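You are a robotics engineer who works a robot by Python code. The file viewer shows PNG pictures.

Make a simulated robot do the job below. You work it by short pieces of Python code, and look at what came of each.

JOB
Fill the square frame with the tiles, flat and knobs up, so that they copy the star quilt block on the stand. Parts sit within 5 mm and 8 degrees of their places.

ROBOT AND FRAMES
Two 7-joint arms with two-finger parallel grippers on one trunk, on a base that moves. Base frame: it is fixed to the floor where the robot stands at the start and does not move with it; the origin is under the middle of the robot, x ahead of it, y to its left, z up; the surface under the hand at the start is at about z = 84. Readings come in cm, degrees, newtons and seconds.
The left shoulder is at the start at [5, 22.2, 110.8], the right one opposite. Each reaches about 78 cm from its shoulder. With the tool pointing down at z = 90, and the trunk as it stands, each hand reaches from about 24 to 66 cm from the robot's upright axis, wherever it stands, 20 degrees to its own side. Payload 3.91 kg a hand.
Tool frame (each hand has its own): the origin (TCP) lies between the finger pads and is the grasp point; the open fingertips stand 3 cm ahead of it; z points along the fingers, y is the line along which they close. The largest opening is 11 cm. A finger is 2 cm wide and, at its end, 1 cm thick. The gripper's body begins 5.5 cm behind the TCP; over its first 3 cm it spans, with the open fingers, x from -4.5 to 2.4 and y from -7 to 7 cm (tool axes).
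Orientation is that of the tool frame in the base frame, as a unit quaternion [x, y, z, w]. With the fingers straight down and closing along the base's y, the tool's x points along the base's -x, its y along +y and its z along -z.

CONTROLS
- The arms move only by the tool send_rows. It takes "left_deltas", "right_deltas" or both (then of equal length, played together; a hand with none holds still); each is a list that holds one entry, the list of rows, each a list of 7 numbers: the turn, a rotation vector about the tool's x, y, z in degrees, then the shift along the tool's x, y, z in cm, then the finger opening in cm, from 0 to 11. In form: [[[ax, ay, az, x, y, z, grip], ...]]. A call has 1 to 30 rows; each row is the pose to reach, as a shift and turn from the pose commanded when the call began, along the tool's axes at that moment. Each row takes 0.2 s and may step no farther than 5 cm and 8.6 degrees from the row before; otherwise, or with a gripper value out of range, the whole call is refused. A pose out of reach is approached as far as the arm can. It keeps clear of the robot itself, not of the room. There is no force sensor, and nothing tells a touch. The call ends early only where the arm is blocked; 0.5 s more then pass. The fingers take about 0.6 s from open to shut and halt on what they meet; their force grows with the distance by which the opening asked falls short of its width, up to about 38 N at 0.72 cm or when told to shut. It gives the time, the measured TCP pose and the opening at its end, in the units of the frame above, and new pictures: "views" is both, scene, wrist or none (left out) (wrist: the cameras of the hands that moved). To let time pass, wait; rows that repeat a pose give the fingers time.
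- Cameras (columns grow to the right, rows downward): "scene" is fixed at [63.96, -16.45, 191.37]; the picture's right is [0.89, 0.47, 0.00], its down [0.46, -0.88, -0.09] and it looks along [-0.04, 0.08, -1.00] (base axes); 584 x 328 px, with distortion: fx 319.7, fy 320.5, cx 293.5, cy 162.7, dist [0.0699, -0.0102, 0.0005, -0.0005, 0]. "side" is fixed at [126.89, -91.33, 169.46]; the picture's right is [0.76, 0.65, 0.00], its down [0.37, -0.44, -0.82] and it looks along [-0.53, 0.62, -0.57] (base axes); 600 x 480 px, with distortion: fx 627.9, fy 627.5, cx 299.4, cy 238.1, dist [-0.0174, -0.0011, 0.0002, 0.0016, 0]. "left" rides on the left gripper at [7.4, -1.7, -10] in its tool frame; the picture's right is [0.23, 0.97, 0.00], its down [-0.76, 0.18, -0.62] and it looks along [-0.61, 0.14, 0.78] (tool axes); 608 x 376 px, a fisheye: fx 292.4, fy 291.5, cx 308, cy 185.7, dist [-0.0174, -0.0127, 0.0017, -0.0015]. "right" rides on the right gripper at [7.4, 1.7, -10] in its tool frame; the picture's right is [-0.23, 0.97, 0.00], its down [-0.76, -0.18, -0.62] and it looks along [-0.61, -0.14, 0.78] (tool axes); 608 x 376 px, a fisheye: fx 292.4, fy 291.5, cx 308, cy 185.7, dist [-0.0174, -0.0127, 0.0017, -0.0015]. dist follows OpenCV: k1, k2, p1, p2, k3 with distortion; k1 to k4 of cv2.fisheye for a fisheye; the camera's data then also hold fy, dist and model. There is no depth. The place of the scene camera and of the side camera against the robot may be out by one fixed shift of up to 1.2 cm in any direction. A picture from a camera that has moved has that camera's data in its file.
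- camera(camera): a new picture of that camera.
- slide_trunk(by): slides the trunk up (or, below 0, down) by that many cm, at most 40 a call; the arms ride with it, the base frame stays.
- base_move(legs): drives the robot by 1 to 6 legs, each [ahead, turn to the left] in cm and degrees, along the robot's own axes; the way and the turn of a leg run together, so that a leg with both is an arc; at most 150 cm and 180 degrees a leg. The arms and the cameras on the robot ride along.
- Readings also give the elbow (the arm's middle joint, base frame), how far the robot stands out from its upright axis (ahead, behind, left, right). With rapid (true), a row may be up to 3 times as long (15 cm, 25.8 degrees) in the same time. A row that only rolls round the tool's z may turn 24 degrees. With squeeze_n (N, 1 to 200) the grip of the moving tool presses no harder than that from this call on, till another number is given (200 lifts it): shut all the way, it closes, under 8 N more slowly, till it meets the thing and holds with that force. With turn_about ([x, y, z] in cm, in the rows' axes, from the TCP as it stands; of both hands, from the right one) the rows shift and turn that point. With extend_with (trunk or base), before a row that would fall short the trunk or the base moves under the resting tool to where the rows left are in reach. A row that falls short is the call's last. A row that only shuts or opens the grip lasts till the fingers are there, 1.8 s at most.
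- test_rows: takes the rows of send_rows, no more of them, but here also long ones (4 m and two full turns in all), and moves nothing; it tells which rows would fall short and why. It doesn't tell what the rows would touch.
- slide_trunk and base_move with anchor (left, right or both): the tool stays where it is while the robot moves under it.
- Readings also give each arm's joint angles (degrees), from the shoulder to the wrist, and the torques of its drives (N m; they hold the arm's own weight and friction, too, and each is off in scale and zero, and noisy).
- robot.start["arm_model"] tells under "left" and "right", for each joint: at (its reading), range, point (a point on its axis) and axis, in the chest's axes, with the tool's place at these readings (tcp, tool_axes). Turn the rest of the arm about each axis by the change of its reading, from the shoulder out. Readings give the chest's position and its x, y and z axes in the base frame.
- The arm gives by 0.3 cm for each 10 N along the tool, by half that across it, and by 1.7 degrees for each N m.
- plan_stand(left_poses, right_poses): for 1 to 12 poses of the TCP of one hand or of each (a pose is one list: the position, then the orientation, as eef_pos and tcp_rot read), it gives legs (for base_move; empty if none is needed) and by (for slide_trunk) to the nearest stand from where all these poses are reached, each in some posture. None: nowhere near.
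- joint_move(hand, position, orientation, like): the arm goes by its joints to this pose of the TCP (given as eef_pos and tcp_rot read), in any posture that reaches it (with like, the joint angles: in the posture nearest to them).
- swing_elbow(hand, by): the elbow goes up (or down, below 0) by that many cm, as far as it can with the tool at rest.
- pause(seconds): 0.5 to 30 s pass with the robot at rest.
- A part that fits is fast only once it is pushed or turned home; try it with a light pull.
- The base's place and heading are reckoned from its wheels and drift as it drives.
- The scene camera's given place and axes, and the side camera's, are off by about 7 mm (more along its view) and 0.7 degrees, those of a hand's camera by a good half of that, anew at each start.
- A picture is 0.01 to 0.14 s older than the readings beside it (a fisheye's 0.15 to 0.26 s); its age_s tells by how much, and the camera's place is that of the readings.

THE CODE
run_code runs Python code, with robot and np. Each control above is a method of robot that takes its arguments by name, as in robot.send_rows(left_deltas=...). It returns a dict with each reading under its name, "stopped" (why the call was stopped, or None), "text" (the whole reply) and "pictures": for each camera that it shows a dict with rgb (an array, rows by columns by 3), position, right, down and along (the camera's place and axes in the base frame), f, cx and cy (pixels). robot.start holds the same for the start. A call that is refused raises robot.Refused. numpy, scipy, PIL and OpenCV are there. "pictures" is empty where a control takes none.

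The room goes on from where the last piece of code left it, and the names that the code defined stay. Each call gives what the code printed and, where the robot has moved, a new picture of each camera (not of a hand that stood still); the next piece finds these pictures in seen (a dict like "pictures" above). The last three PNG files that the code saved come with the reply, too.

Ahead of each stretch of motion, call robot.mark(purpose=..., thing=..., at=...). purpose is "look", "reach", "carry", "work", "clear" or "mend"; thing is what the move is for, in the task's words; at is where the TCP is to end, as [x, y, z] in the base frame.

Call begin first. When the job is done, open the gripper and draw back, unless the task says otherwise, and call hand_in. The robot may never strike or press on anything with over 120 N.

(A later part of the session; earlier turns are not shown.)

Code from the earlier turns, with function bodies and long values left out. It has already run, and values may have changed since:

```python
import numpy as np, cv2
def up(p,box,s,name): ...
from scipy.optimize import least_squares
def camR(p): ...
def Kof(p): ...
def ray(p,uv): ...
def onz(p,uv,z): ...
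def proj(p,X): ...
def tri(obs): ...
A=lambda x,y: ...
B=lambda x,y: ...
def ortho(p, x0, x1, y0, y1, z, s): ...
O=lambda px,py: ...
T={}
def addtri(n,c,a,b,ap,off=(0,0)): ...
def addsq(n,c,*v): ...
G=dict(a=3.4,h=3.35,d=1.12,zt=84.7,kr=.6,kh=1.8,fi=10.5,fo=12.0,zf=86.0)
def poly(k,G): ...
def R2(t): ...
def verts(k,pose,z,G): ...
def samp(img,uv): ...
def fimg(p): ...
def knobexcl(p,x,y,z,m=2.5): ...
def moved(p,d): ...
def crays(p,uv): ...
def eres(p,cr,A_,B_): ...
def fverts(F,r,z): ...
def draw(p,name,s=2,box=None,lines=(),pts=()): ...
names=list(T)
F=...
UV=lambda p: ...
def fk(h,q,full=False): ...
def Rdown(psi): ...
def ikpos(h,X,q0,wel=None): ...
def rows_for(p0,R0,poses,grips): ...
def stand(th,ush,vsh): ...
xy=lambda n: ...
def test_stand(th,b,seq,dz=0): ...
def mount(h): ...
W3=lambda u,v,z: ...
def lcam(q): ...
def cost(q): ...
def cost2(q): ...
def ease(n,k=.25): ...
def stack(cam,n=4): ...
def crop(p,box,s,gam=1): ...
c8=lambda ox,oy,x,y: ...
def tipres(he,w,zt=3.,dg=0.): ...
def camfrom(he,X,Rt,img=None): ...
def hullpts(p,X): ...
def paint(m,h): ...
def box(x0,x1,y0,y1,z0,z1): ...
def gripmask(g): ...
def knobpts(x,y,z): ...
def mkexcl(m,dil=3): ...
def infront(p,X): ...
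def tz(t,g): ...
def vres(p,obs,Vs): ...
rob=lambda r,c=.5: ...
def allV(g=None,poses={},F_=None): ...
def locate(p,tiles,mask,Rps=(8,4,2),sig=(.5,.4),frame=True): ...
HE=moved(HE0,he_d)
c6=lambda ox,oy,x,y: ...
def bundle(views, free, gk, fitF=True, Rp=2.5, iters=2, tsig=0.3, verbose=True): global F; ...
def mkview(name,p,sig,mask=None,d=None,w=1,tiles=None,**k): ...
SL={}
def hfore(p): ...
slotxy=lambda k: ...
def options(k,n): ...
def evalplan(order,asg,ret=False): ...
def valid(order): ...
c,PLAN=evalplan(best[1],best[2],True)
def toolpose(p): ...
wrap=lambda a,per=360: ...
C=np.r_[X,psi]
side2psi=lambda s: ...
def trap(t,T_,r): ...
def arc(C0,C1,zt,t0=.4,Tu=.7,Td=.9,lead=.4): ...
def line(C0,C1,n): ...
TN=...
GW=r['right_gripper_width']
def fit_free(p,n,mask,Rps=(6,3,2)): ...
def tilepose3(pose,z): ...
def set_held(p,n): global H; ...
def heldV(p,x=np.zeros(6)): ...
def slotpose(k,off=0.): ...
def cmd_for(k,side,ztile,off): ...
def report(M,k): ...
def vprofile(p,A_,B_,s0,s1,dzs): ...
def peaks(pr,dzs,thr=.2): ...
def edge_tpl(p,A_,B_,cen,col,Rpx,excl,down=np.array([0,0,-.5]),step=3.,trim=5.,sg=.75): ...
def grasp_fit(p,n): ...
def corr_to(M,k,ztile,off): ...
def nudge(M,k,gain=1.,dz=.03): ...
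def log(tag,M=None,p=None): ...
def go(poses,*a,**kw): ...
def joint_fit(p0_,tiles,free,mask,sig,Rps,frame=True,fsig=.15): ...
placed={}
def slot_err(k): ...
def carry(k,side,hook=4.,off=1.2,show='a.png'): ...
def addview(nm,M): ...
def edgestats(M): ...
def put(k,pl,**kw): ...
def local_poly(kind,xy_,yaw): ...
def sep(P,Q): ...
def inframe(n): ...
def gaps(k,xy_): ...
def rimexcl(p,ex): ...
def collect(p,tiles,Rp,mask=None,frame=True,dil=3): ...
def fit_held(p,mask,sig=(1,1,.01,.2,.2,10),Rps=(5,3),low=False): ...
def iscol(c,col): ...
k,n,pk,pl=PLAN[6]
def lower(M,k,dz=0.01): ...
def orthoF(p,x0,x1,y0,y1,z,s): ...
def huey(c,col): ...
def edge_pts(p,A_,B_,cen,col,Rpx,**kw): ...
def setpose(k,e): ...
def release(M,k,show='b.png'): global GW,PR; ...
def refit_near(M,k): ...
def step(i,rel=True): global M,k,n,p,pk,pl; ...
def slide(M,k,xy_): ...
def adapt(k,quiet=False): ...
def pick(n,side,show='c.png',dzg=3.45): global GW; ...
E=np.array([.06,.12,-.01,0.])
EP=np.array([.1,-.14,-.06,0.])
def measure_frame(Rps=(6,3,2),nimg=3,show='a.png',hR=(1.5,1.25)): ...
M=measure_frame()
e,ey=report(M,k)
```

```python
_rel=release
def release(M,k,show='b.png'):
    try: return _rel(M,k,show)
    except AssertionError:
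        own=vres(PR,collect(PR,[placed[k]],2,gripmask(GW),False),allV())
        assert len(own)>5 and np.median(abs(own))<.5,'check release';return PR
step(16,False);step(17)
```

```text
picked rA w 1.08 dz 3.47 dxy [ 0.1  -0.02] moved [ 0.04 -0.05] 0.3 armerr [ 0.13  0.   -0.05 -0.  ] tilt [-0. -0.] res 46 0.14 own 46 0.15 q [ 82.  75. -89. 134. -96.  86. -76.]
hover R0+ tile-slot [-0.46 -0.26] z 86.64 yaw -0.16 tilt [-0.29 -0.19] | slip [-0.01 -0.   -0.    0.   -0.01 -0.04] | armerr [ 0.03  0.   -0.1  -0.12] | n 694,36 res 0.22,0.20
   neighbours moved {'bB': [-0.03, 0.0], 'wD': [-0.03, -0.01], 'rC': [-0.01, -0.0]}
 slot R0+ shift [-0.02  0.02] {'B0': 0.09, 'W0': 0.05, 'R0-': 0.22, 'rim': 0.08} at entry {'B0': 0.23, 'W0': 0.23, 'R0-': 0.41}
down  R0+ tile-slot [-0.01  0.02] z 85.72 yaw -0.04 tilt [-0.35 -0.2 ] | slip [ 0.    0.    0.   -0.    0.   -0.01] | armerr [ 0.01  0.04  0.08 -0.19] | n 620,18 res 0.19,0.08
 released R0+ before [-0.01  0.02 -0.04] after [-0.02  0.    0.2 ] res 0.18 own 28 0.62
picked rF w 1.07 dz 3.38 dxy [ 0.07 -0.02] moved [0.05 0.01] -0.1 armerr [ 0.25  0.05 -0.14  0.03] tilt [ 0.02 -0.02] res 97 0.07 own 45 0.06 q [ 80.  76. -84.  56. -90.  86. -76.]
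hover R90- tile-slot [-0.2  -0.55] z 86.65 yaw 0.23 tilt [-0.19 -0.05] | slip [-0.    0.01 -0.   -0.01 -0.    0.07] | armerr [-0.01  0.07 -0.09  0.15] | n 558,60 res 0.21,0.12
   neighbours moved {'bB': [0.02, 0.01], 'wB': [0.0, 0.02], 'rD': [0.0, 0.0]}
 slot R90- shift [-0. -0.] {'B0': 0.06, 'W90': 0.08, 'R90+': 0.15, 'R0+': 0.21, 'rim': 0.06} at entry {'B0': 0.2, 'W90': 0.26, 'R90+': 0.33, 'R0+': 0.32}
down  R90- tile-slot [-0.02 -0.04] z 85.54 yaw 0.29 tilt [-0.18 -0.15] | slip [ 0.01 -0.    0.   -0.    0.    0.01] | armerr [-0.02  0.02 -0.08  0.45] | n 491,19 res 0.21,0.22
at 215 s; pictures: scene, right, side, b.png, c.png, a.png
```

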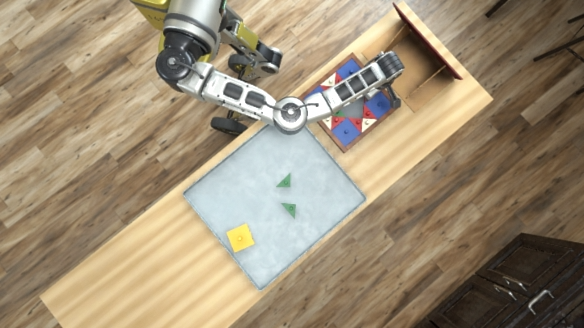

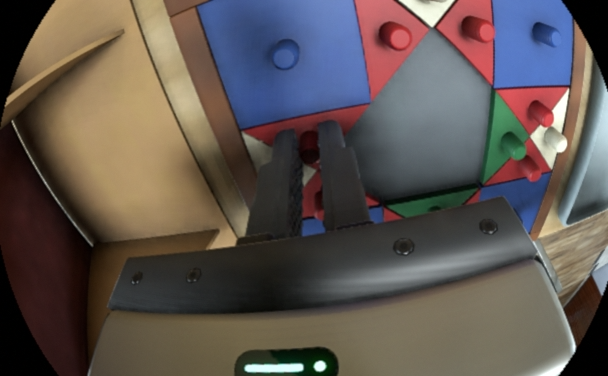

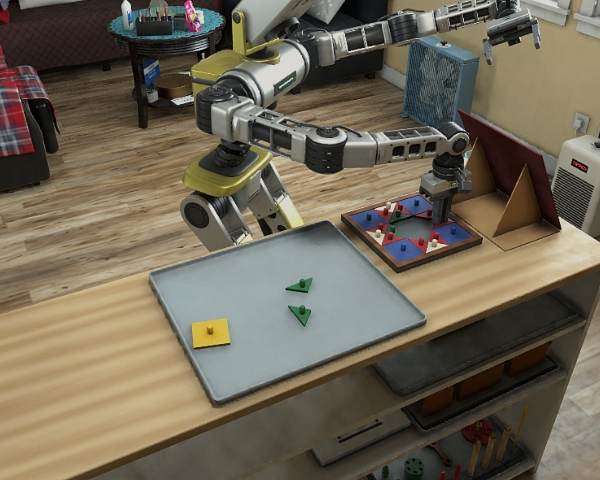

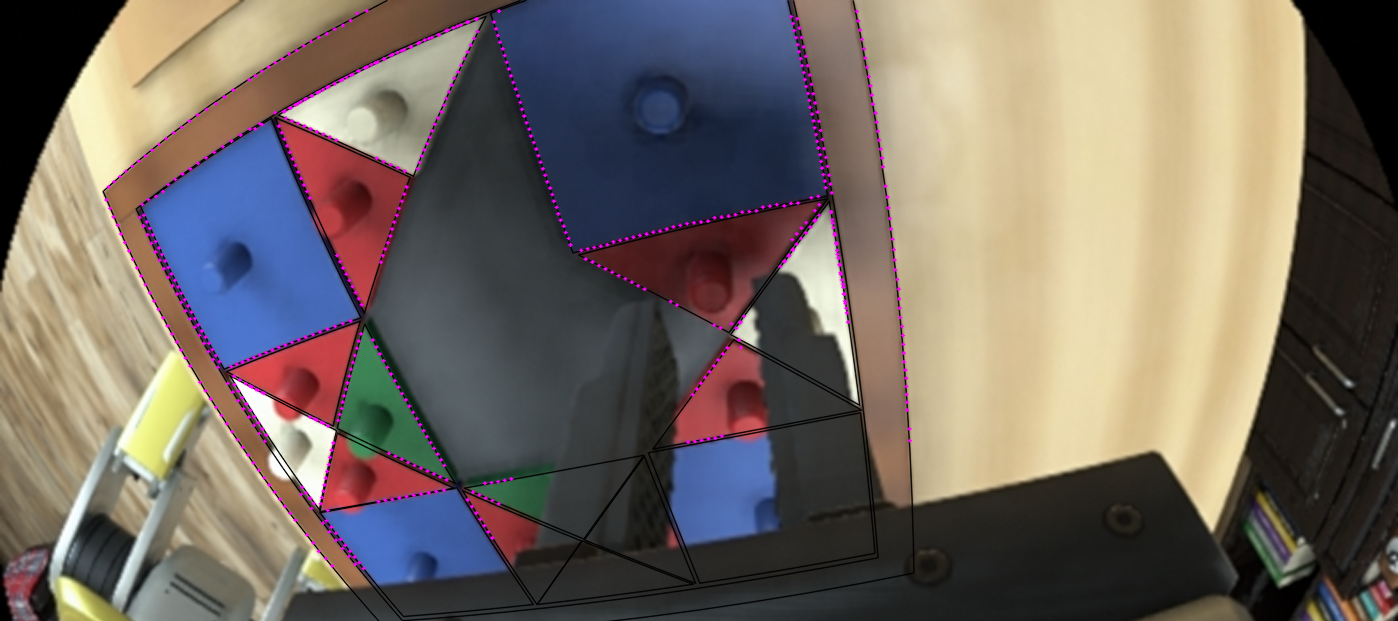

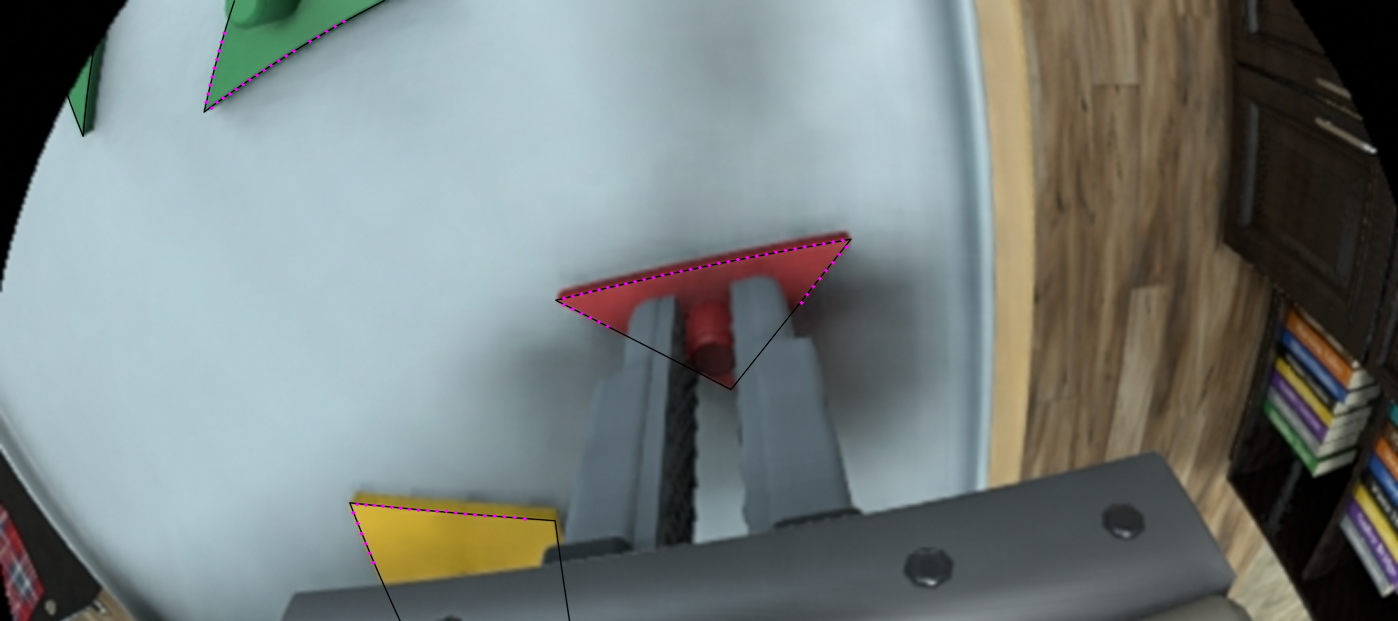

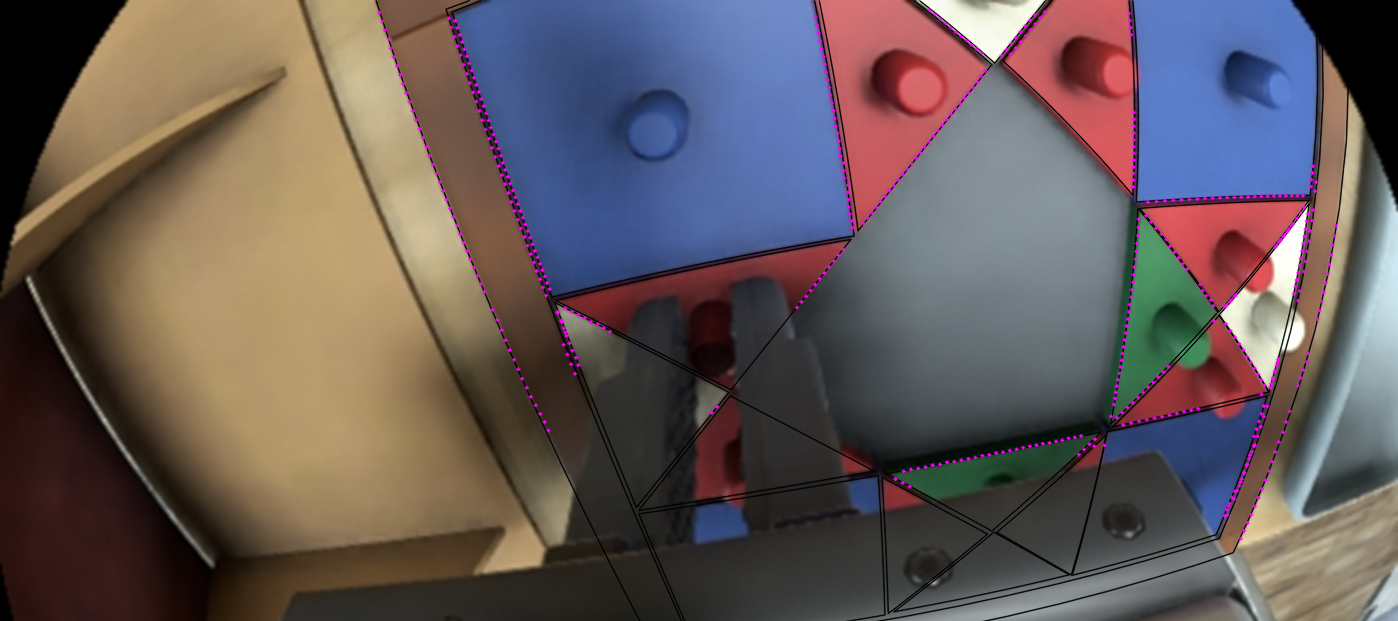

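```python
release(M,k,'b.png')
up(PR,(250,0,560,190),4.4,'a.png')
sdi,_=stack('side',8);up(sdi,(335,185,490,278),8.5,'c.png')
```

```text
released R90- before [-0.02 -0.04  0.29] after [-0.04  0.01  0.53] res 0.21 own 28 0.17
at 216 s; pictures: scene, right, side, b.png, a.png, c.png
```

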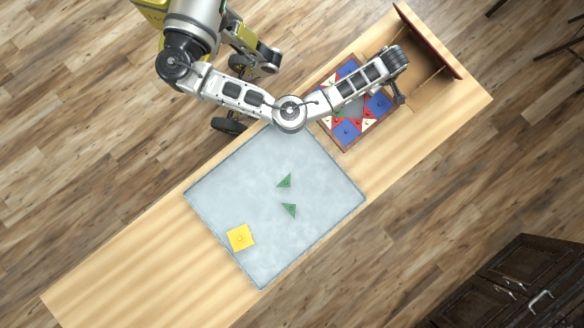

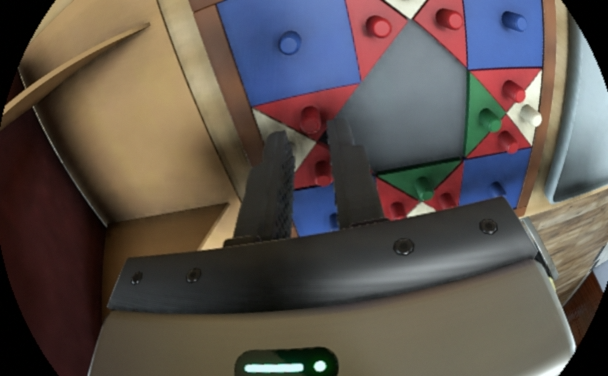

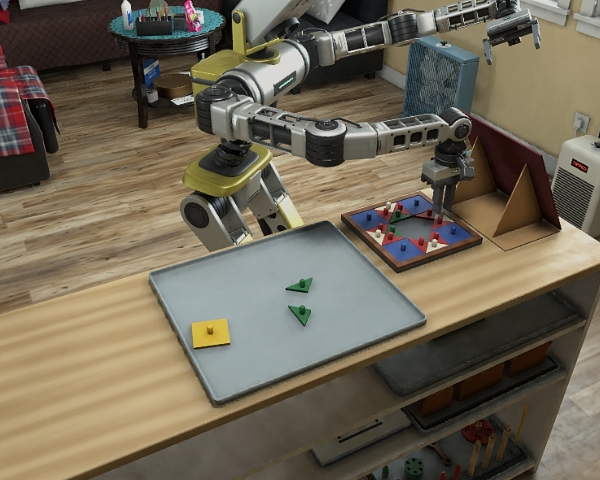

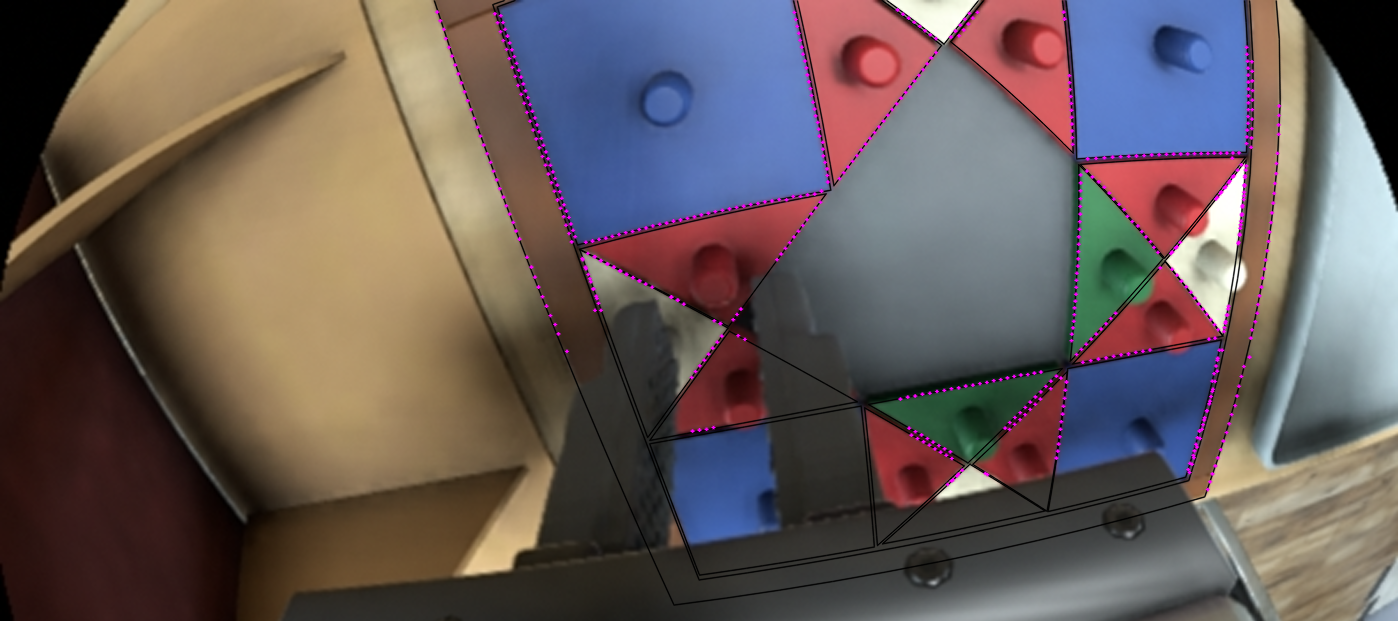

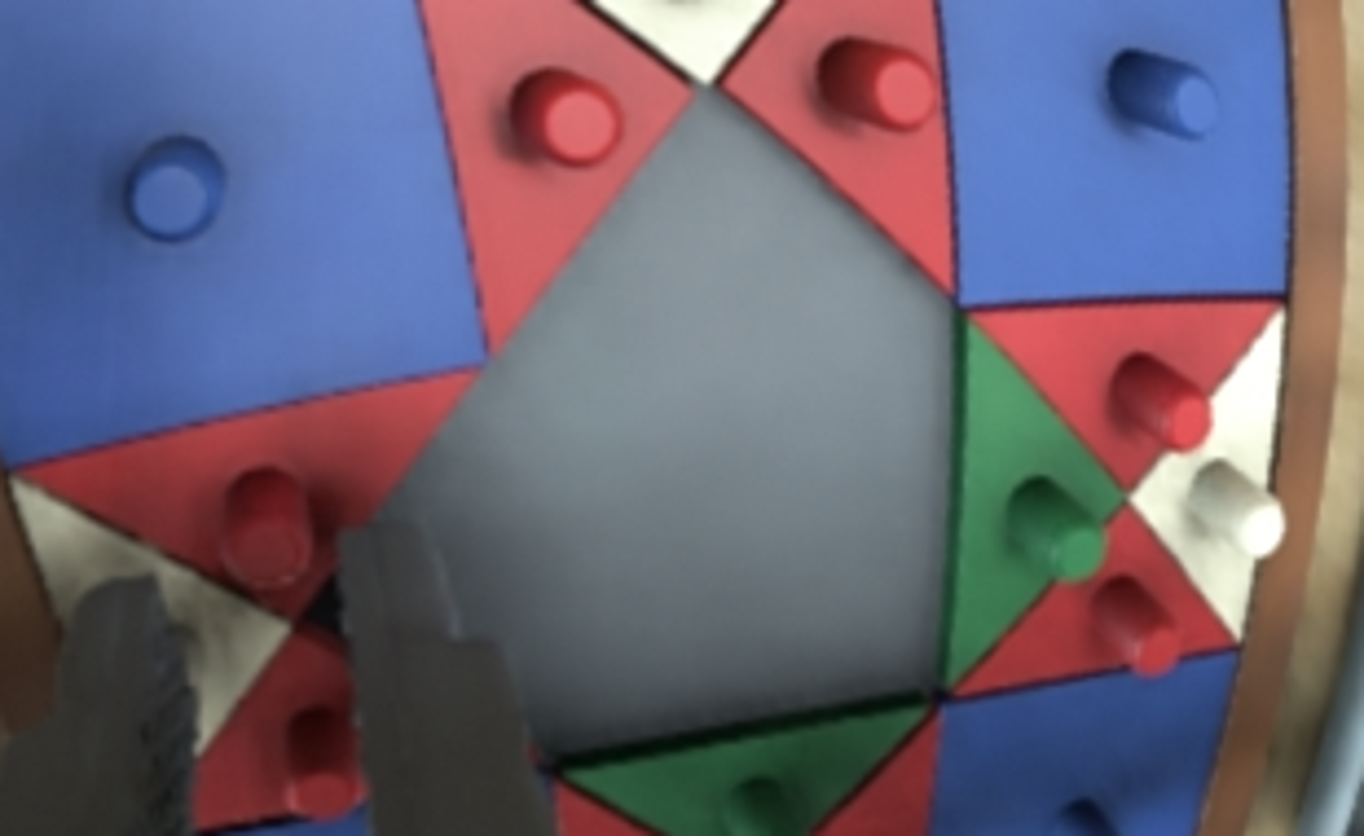

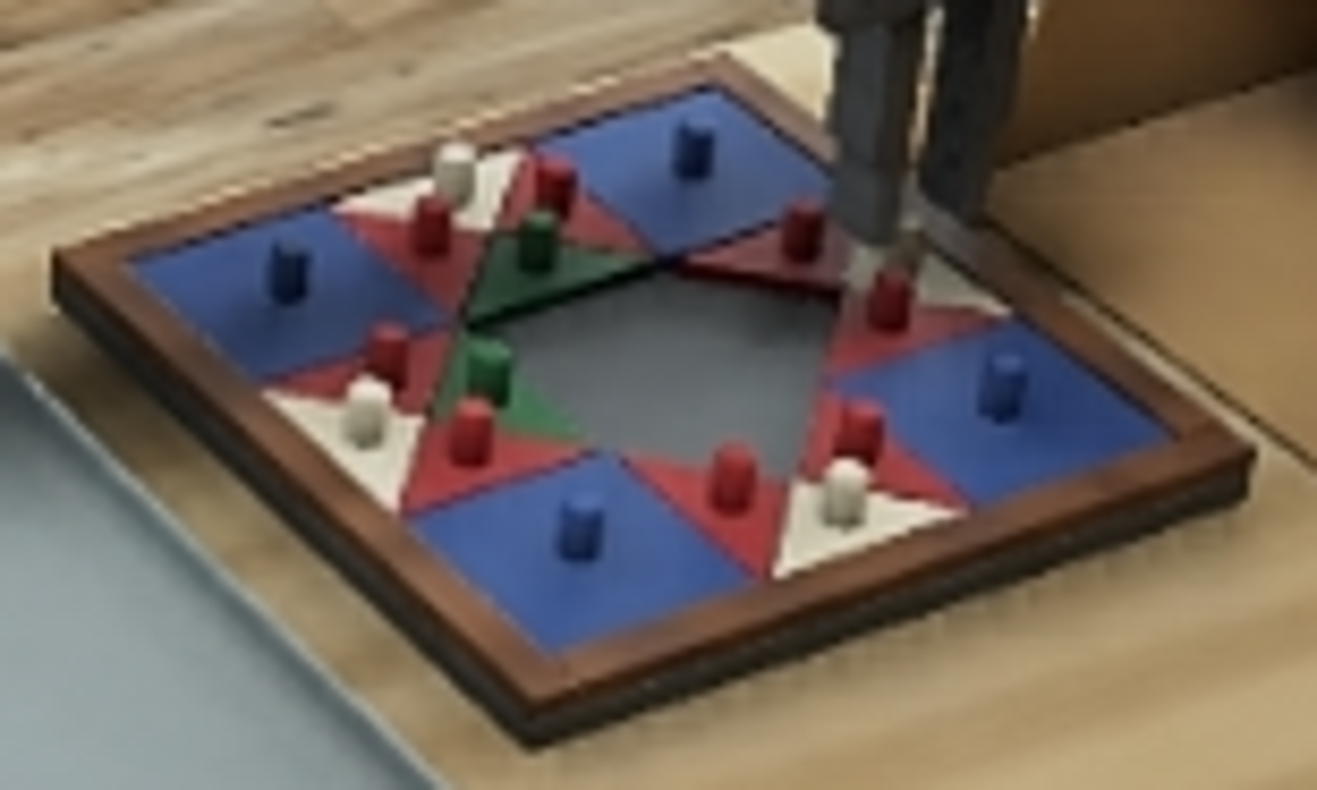

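```python
E=np.array([.02,.05,-.04,0.]);EP=np.array([.17,-.11,-.03,0.])
step(18,False);step(19)
```

```text
picked gC w 1.1 dz 3.39 dxy [-0.11 -0.02] moved [ 0.02 -0.1 ] -1.5 armerr [ 0.11 -0.14 -0.13  0.06] tilt [ 0.02 -0.04] res 72 0.13 own 24 0.35 q [ 81.  81. -86.  88. -91.  85.  41.]
hover G90 tile-slot [ 0.14 -0.51] z 86.71 yaw 0.13 tilt [-0.1  -0.04] | slip [ 0.    0.    0.   -0.   -0.    0.08] | armerr [ 0.11 -0.09 -0.07  0.05] | n 703,30 res 0.21,0.31
   neighbours moved {'wB': [-0.0, 0.0], 'rD': [0.01, 0.0], 'rF': [-0.0, 0.02]}
 slot G90 shift [ 0.01 -0.01] {'B0': 0.19, 'B2': 0.25, 'W90': 0.08, 'R90+': 0.06, 'R180-': 0.17, 'G180': 0.3, 'R0+': 0.17, 'R90-': 0.1} at entry {'B0': 0.34, 'B2': 0.38, 'W90': 0.32, 'R90+': 0.3, 'R180-': 0.37, 'G180': 0.24, 'R0+': 0.34, 'R90-': 0.35}
down  G90 tile-slot [-0.05 -0.04] z 85.57 yaw 0.19 tilt [-0.07 -0.05] | slip [-0.    0.    0.    0.   -0.    0.08] | armerr [ 0.06 -0.11 -0.04  0.24] | n 671,33 res 0.18,0.26
 released G90 before [-0.05 -0.04  0.19] after [-0.06 -0.06  0.44] res 0.21 own 28 0.34
picked gB w 1.07 dz 3.46 dxy [-0.06 -0.03] moved [ 0.01 -0.01] -0.6 armerr [ 0.13 -0.08 -0.06 -0.03] tilt [-0.01  0.01] res 26 0.11 own 21 0.15 q [ 81.  85. -87. 108. -93.  84.  54.]
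hover G0 tile-slot [-0.35 -0.08] z 86.76 yaw 0.16 tilt [-0.11 -0.2 ] | slip [-0.   -0.    0.    0.   -0.    0.02] | armerr [ 0.05 -0.06 -0.02  0.14] | n 778,27 res 0.26,0.22
   neighbours moved {'wD': [-0.01, -0.02], 'rC': [-0.03, -0.02], 'rA': [-0.05, 0.05]}
 slot G0 shift [-0. -0.] {'B1': 0.22, 'B0': 0.24, 'W0': 0.06, 'R270+': 0.28, 'R0-': 0.12, 'G270': 0.28, 'R0+': 0.1, 'R90-': 0.19, 'G90': 0.35} at entry {'B1': 0.32, 'B0': 0.34, 'W0': 0.31, 'R270+': 0.28, 'R0-': 0.36, 'G270': 0.28, 'R0+': 0.35, 'R90-': 0.4, 'G90': 0.27}
down  G0 tile-slot [-0.13  0.09] z 85.54 yaw 0.19 tilt [-0.14 -0.25] | slip [-0.  0.  0. -0. -0. -0.] | armerr [-0.05  0.06 -0.03  0.32] | n 775,21 res 0.21,0.16
at 238 s; pictures: scene, right, side, b.png, c.png, a.png
```

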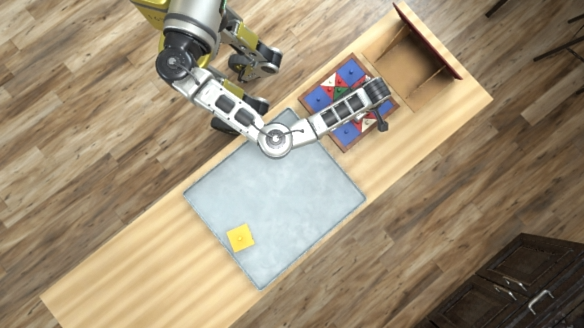

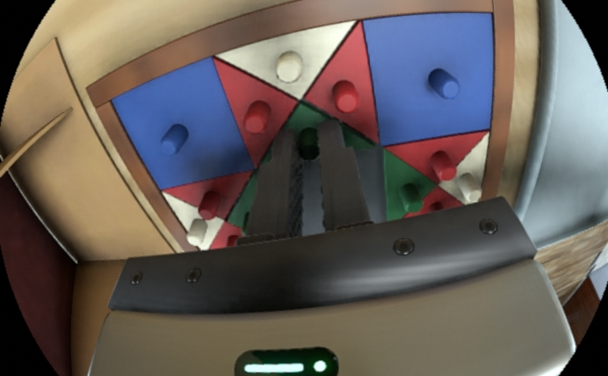

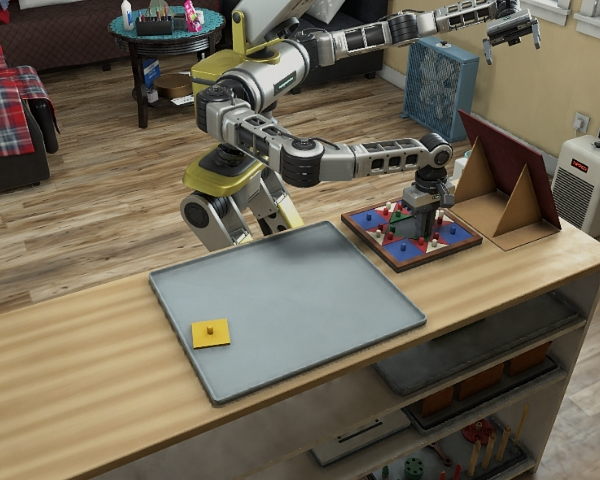

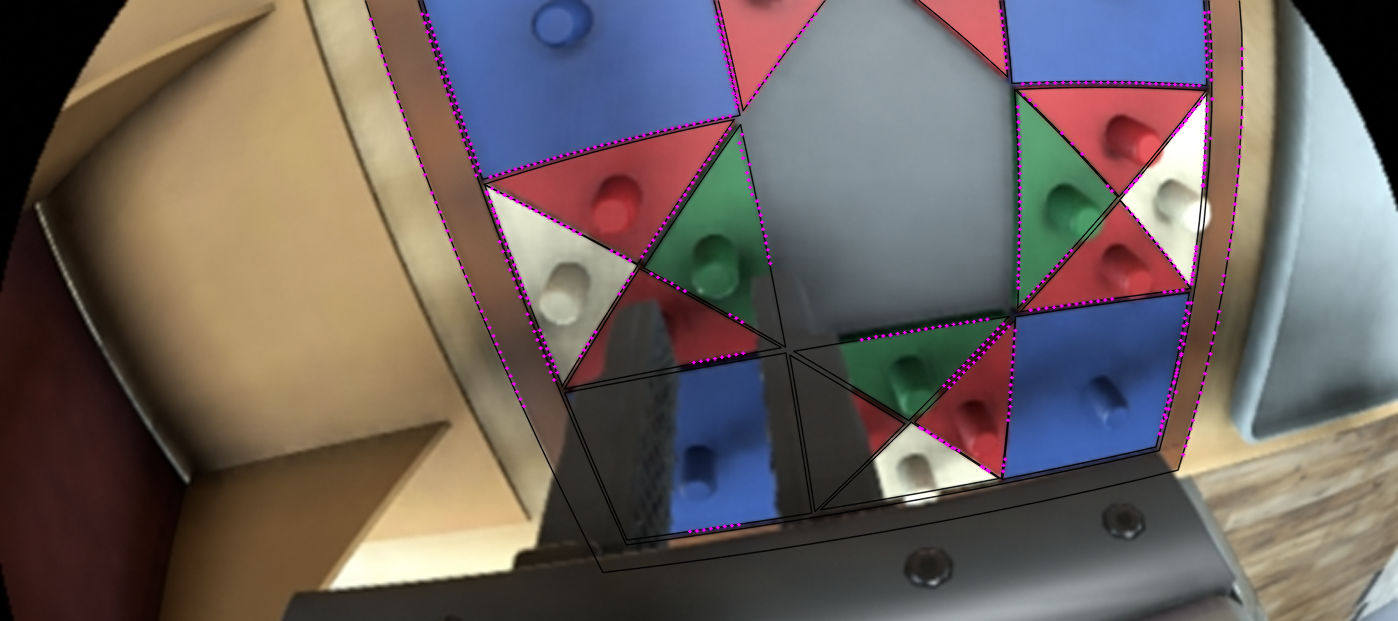

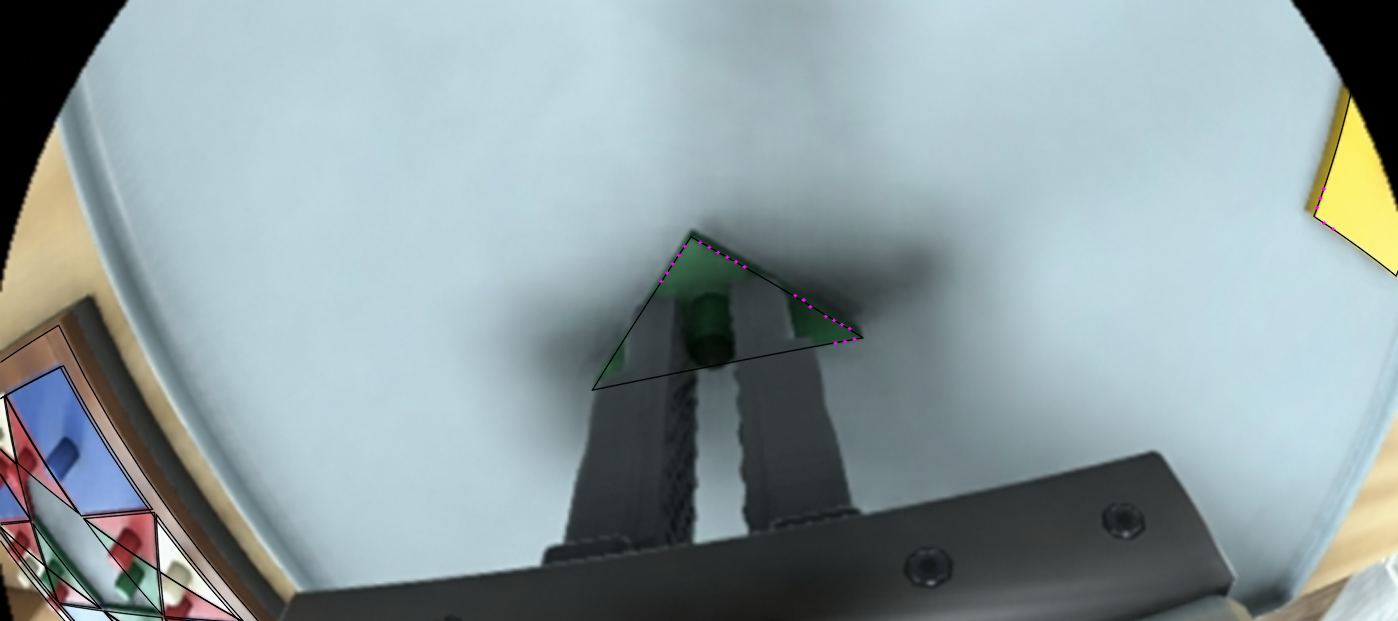

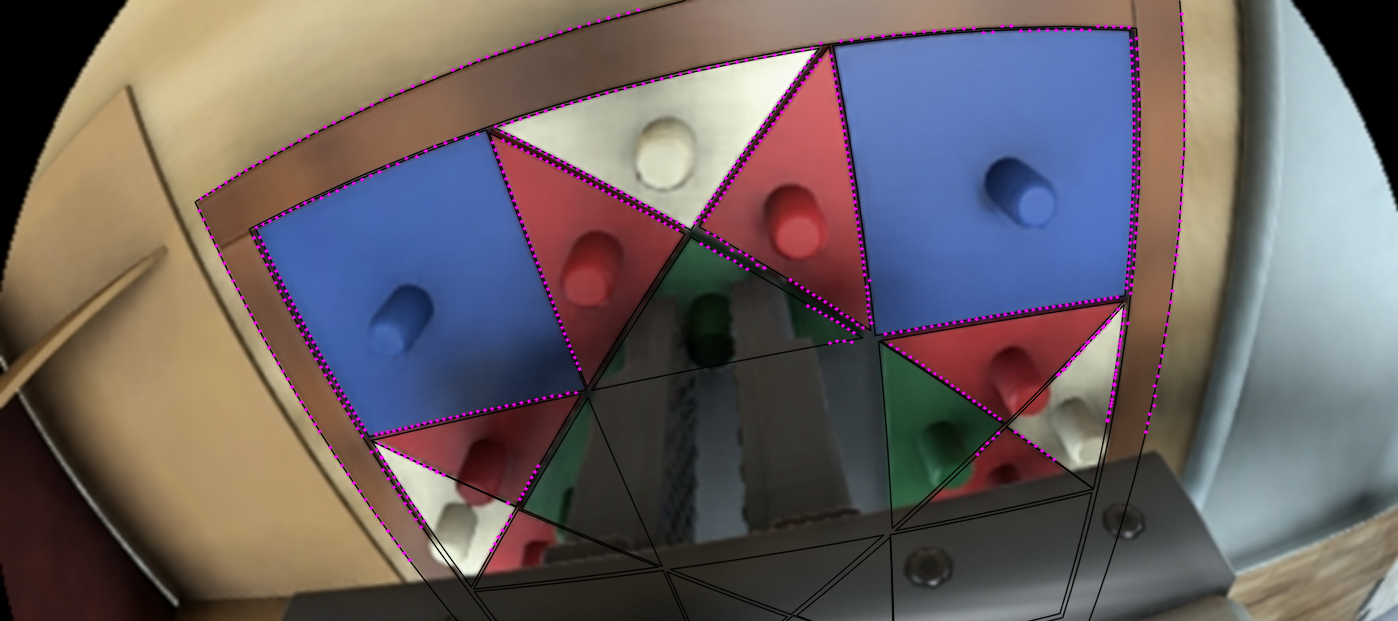

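```python
M=slide(M,k,SL[k]['nom']+[.05,.01]);up(M['p'],(180,20,420,190),5.5,'b.png')
```

```text
Traceback (most recent call last):
  File "code56", line 2, in <module>
    M=slide(M,k,SL[k]['nom']+[.05,.01]);up(M['p'],(180,20,420,190),5.5,'b.png')
  File "code48", line 4, in slide
    go([C+(c-C)*.55,c,c,c],[0.]*4,'carry',TN[T[H['n']]['c']]);M=measure_frame();log('s',M);report(M,k);return M
                                                                ~~~~~~~~~~~~~^^
  File "code52", line 9, in measure_frame
    assert len(rh)>2 and np.median(abs(rh))<.7,'held tile not where expected'
           ^^^^^^^^^^^^^^^^^^^^^^^^^^^^^^^^^^^
AssertionError: held tile not where expected
at 239 s; pictures: scene, side, a.png
```

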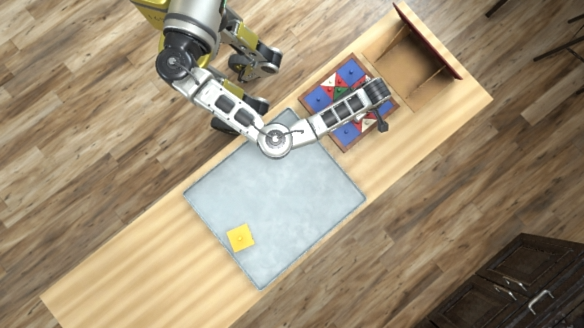

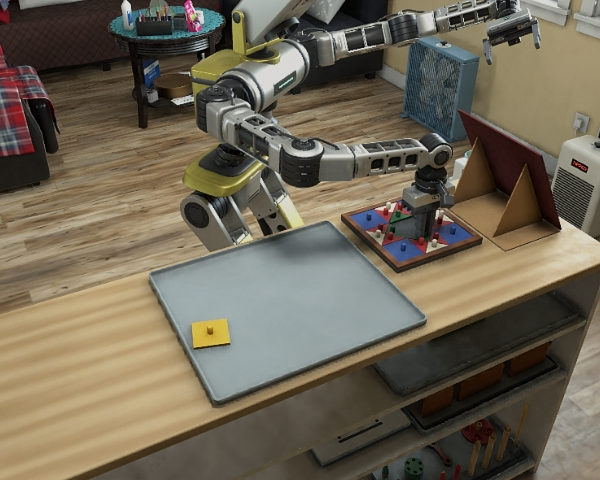

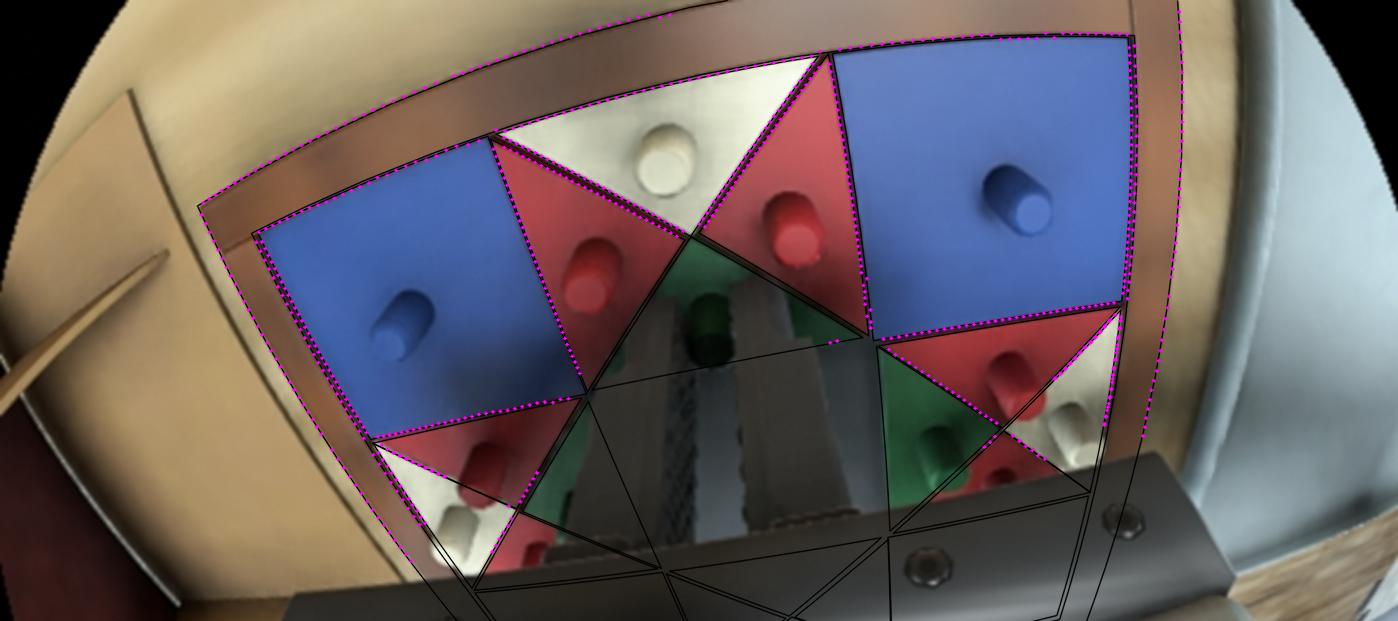

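```python
def measure_frame(Rps=(6,3,2),nimg=3,show='a.png',hR=(1.5,1.25)):
    im,_=stack('right',nimg);p0_=camfrom(HE,C[:3]+E[:3],Rdown(C[3]+E[3]),im);gm=gripmask(GW)
    V,t,_=heldV(p0_);low=t[2]<G['zf']+.3;m=gm.copy();paint(m,hullpts(p0_,np.r_[V,V-[0,0,.2 if low else .5]]))
    tl=list(placed.values())
    p,d,obs,res=joint_fit(p0_,tl,[],m,np.array([.2,.2,.12,.12,.12,.3]),Rps)
    x,oh,rh=fit_held(p,gm,(.012,.012,.005,.1,.1,.2),(2,2) if low else hR,low);V,t,R_=heldV(p,x)
    if show: draw(p,show,2.3,(0,0,608,270),[w for q,w in allV().items() if q!=H['n'] and infront(p,w.mean(0))]+[V],np.concatenate([o[3] for o in obs+oh]))
    return dict(p=p,p0=p0_,d=d,obs=obs,res=res,x=x,rh=rh,t=t,yaw=np.degrees(np.arctan2(R_[1,0],R_[0,0])),R=R_,mask=m,tiles=tl)
M=measure_frame();e,ey=report(M,k);assert np.abs(e).max()<.12
release(M,k,'b.png')
tl=list(placed.values());near=[q for q in tl if np.linalg.norm(T[q]['pose'][:2]-slotxy(k))<6.5]
joint_fit(PR,tl,near,gripmask(GW),np.array([.1,.1,.1,.1,.1,.2]),(2.5,),fsig=.025)
k,n,pk,pl=PLAN[20];adapt(k);p=pick(n,pk)
tgt=cmd_for(k,pl,G['zp']+.95,0)-E;ps=arc(C,tgt,92.8,Td=1.1)+[tgt,tgt]
go(ps,[0.]*len(ps),'carry',TN['y']);M=measure_frame((8,4,2));log('h',M);report(M,k);refit_near(M,k);adapt(k);report(M,k)
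```

```text
tile-slot [-0.02  0.03] z 85.59 yaw 0.32 tilt [-0.13 -0.28] | slip [ 0.    0.   -0.    0.   -0.    0.01] | armerr [-0.06  0.1   0.01  0.44] | n 742,1 res 0.25,0.57
 released G0 before [-0.02  0.03  0.32] after [-0.02  0.03  0.42] res 0.18 own 7 0.24
 slot Y shift [ 0.05 -0.02] {'B3': 0.23, 'B1': 0.13, 'B0': 0.18, 'B2': 0.22, 'R90+': 0.28, 'R270+': 0.24, 'R180+': 0.34, 'R270-': 0.29, 'R0-': 0.23, 'R180-': 0.32, 'G270': 0.19, 'G180': 0.19, 'R0+': 0.19, 'R90-': 0.34, 'G90': 0.16, 'G0': 0.19} at entry {'B3': 0.23, 'B1': 0.13, 'B0': 0.18, 'B2': 0.22, 'R90+': 0.28, 'R270+': 0.24, 'R180+': 0.34, 'R270-': 0.29, 'R0-': 0.23, 'R180-': 0.32, 'G270': 0.19, 'G180': 0.19, 'R0+': 0.19, 'R90-': 0.34, 'G90': 0.16, 'G0': 0.19}
picked y w 1.09 dz 3.53 dxy [ 0.05 -0.01] moved [-0.02  0.02] 0.1 armerr [ 0.21 -0.07  0.01 -0.  ] tilt [0.01 0.01] res 75 0.08 own 75 0.1 q [ 84. 102. -91.  83. -88.  83.  18.]
 tile-slot [ 0.14 -0.06] z 86.54 yaw 0.17 tilt [-0.32  0.06] | slip [-0.    0.    0.   -0.01  0.01 -0.03] | armerr [ 0.11 -0.06  0.01  0.2 ] | n 862,100 res 0.20,0.16
   neighbours moved {'bA': [0.0, -0.0], 'bD': [-0.02, -0.01], 'bB': [0.01, 0.0], 'bC': [-0.0, -0.02], 'wD': [0.0, 0.0], 'wB': [0.0, 0.01], 'rD': [0.03, 0.05], 'wA': [-0.0, 0.0], 'wC': [0.0, -0.01], 'rG': [-0.0, -0.05], 'rE': [-0.0, 0.0], 'rH': [-0.0, -0.02], 'rC': [0.0, 0.0], 'rB': [0.0, 0.0], 'gD': [0.0, -0.03], 'gA': [0.0, 0.0], 'rA': [0.02, -0.01], 'rF': [0.0, 0.01], 'gC': [-0.02, -0.02], 'gB': [-0.01, -0.01]}
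 slot Y shift [ 0.05 -0.04] {'B3': 0.23, 'B1': 0.12, 'B0': 0.2, 'B2': 0.22, 'R90+': 0.36, 'R270+': 0.29, 'R180+': 0.35, 'R270-': 0.29, 'R0-': 0.24, 'R180-': 0.32, 'G270': 0.19, 'G180': 0.19, 'R0+': 0.22, 'R90-': 0.37, 'G90': 0.15, 'G0': 0.16} at entry {'B3': 0.23, 'B1': 0.12, 'B0': 0.2, 'B2': 0.22, 'R90+': 0.36, 'R270+': 0.29, 'R180+': 0.35, 'R270-': 0.29, 'R0-': 0.24, 'R180-': 0.32, 'G270': 0.19, 'G180': 0.19, 'R0+': 0.22, 'R90-': 0.37, 'G90': 0.15, 'G0': 0.16}
 tile-slot [ 0.14 -0.04] z 86.54 yaw 0.16 tilt [-0.42  0.11] | slip [-0.    0.    0.   -0.01  0.01 -0.03] | armerr [ 0.1  -0.05  0.01  0.19] | n 861,100 res 0.13,0.16
at 250 s; pictures: scene, right, side, b.png, c.png, a.png
```

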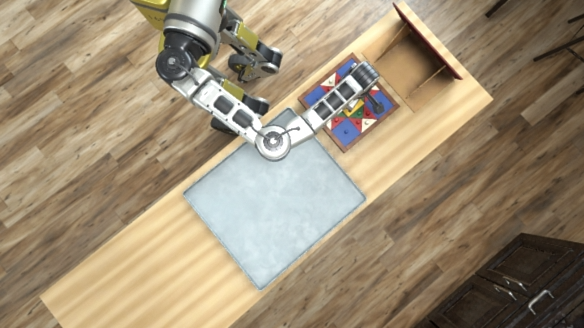

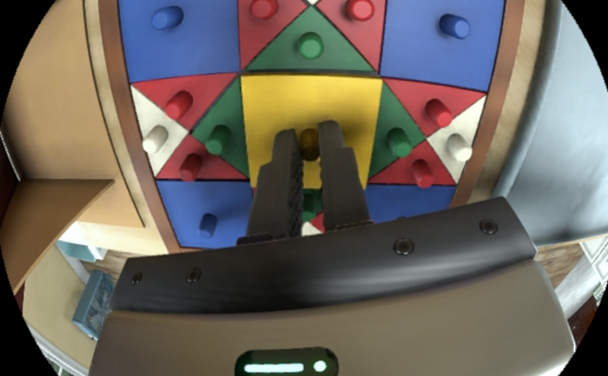

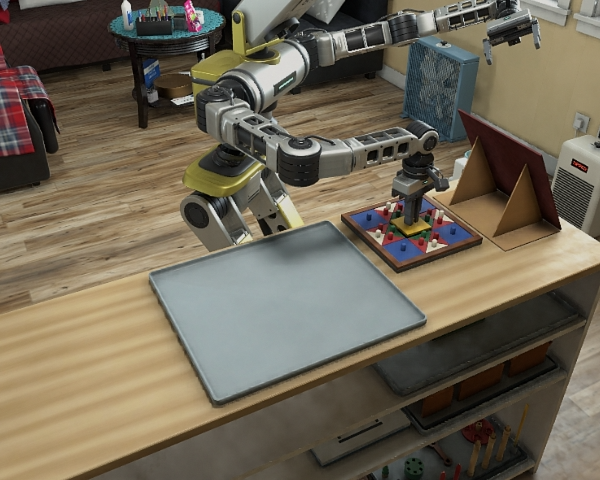

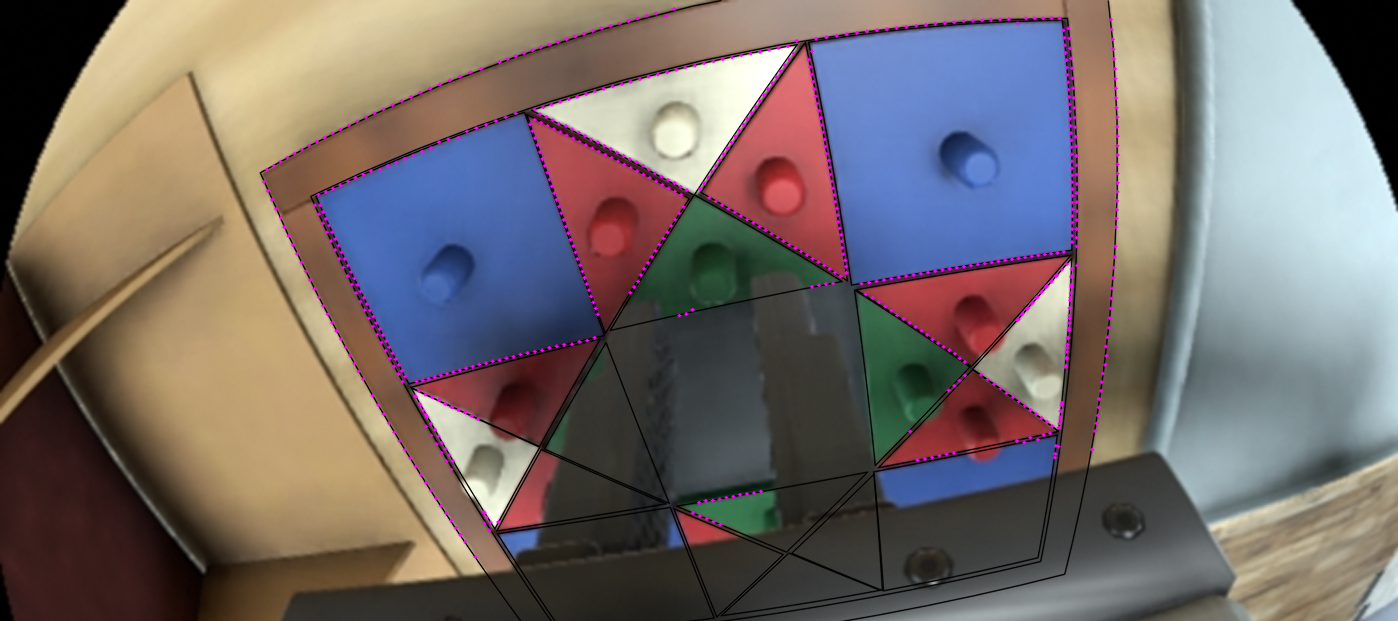

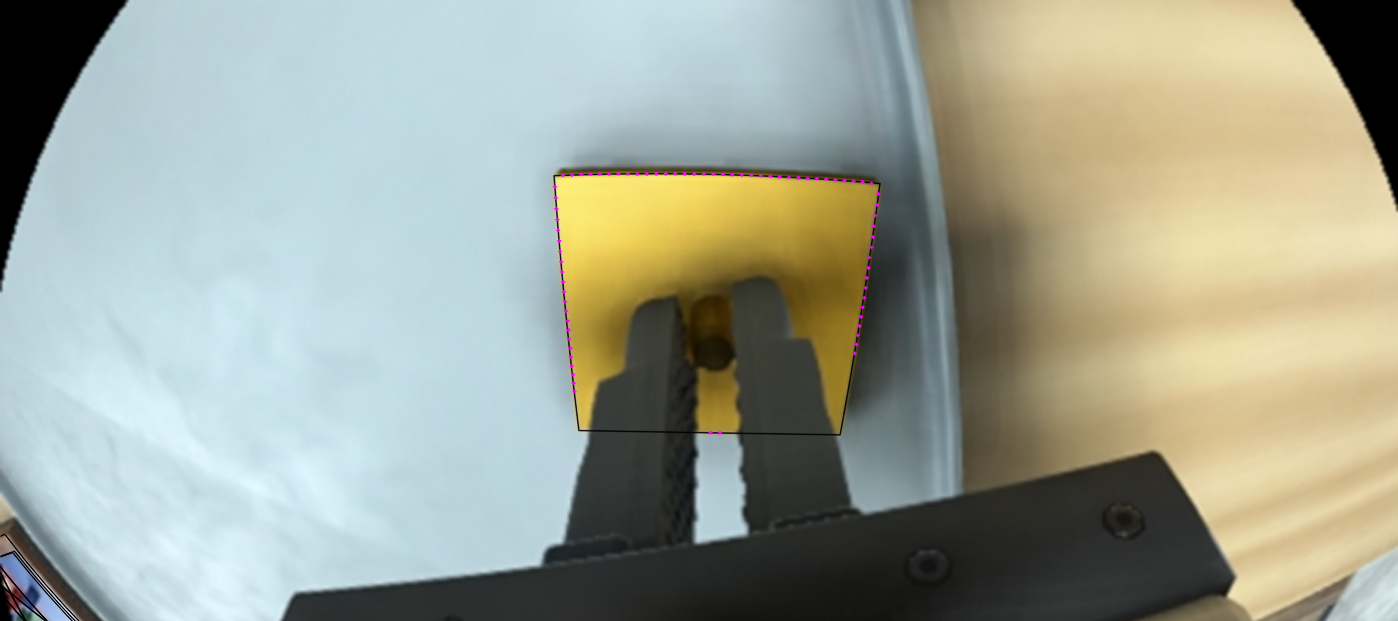

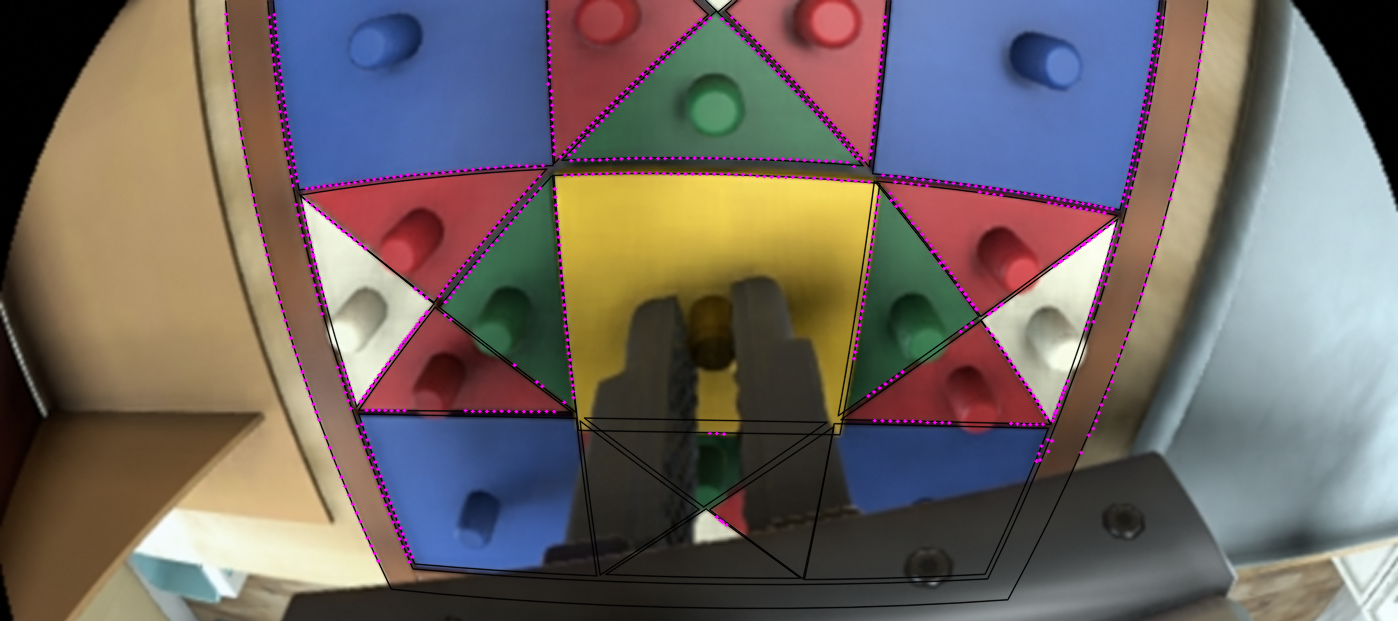

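```python
SL['Y']['xy']=SL['Y']['xy']+[-.015,-.02];ex=np.r_[R2(F[2])@[-.06,0],0,0]
ps=[corr_to(M,k,G['zp']+z,0)+ex for z in (.9,.72,.5,.28,.1,.02,.02)]
go(ps,[0.]*len(ps),'carry',TN['y']);M=measure_frame();log('l',M);report(M,k);up(M['p'],(190,30,430,210),5.5,'b.png')
```

```text
tile-slot [-0.1   0.08] z 85.54 yaw 0.22 tilt [-0.38  0.07] | slip [-0.01  0.    0.    0.    0.01  0.01] | armerr [ 0.09  0.03 -0.    0.37] | n 897,96 res 0.14,0.23
at 252 s; pictures: scene, right, side, a.png, b.png
```

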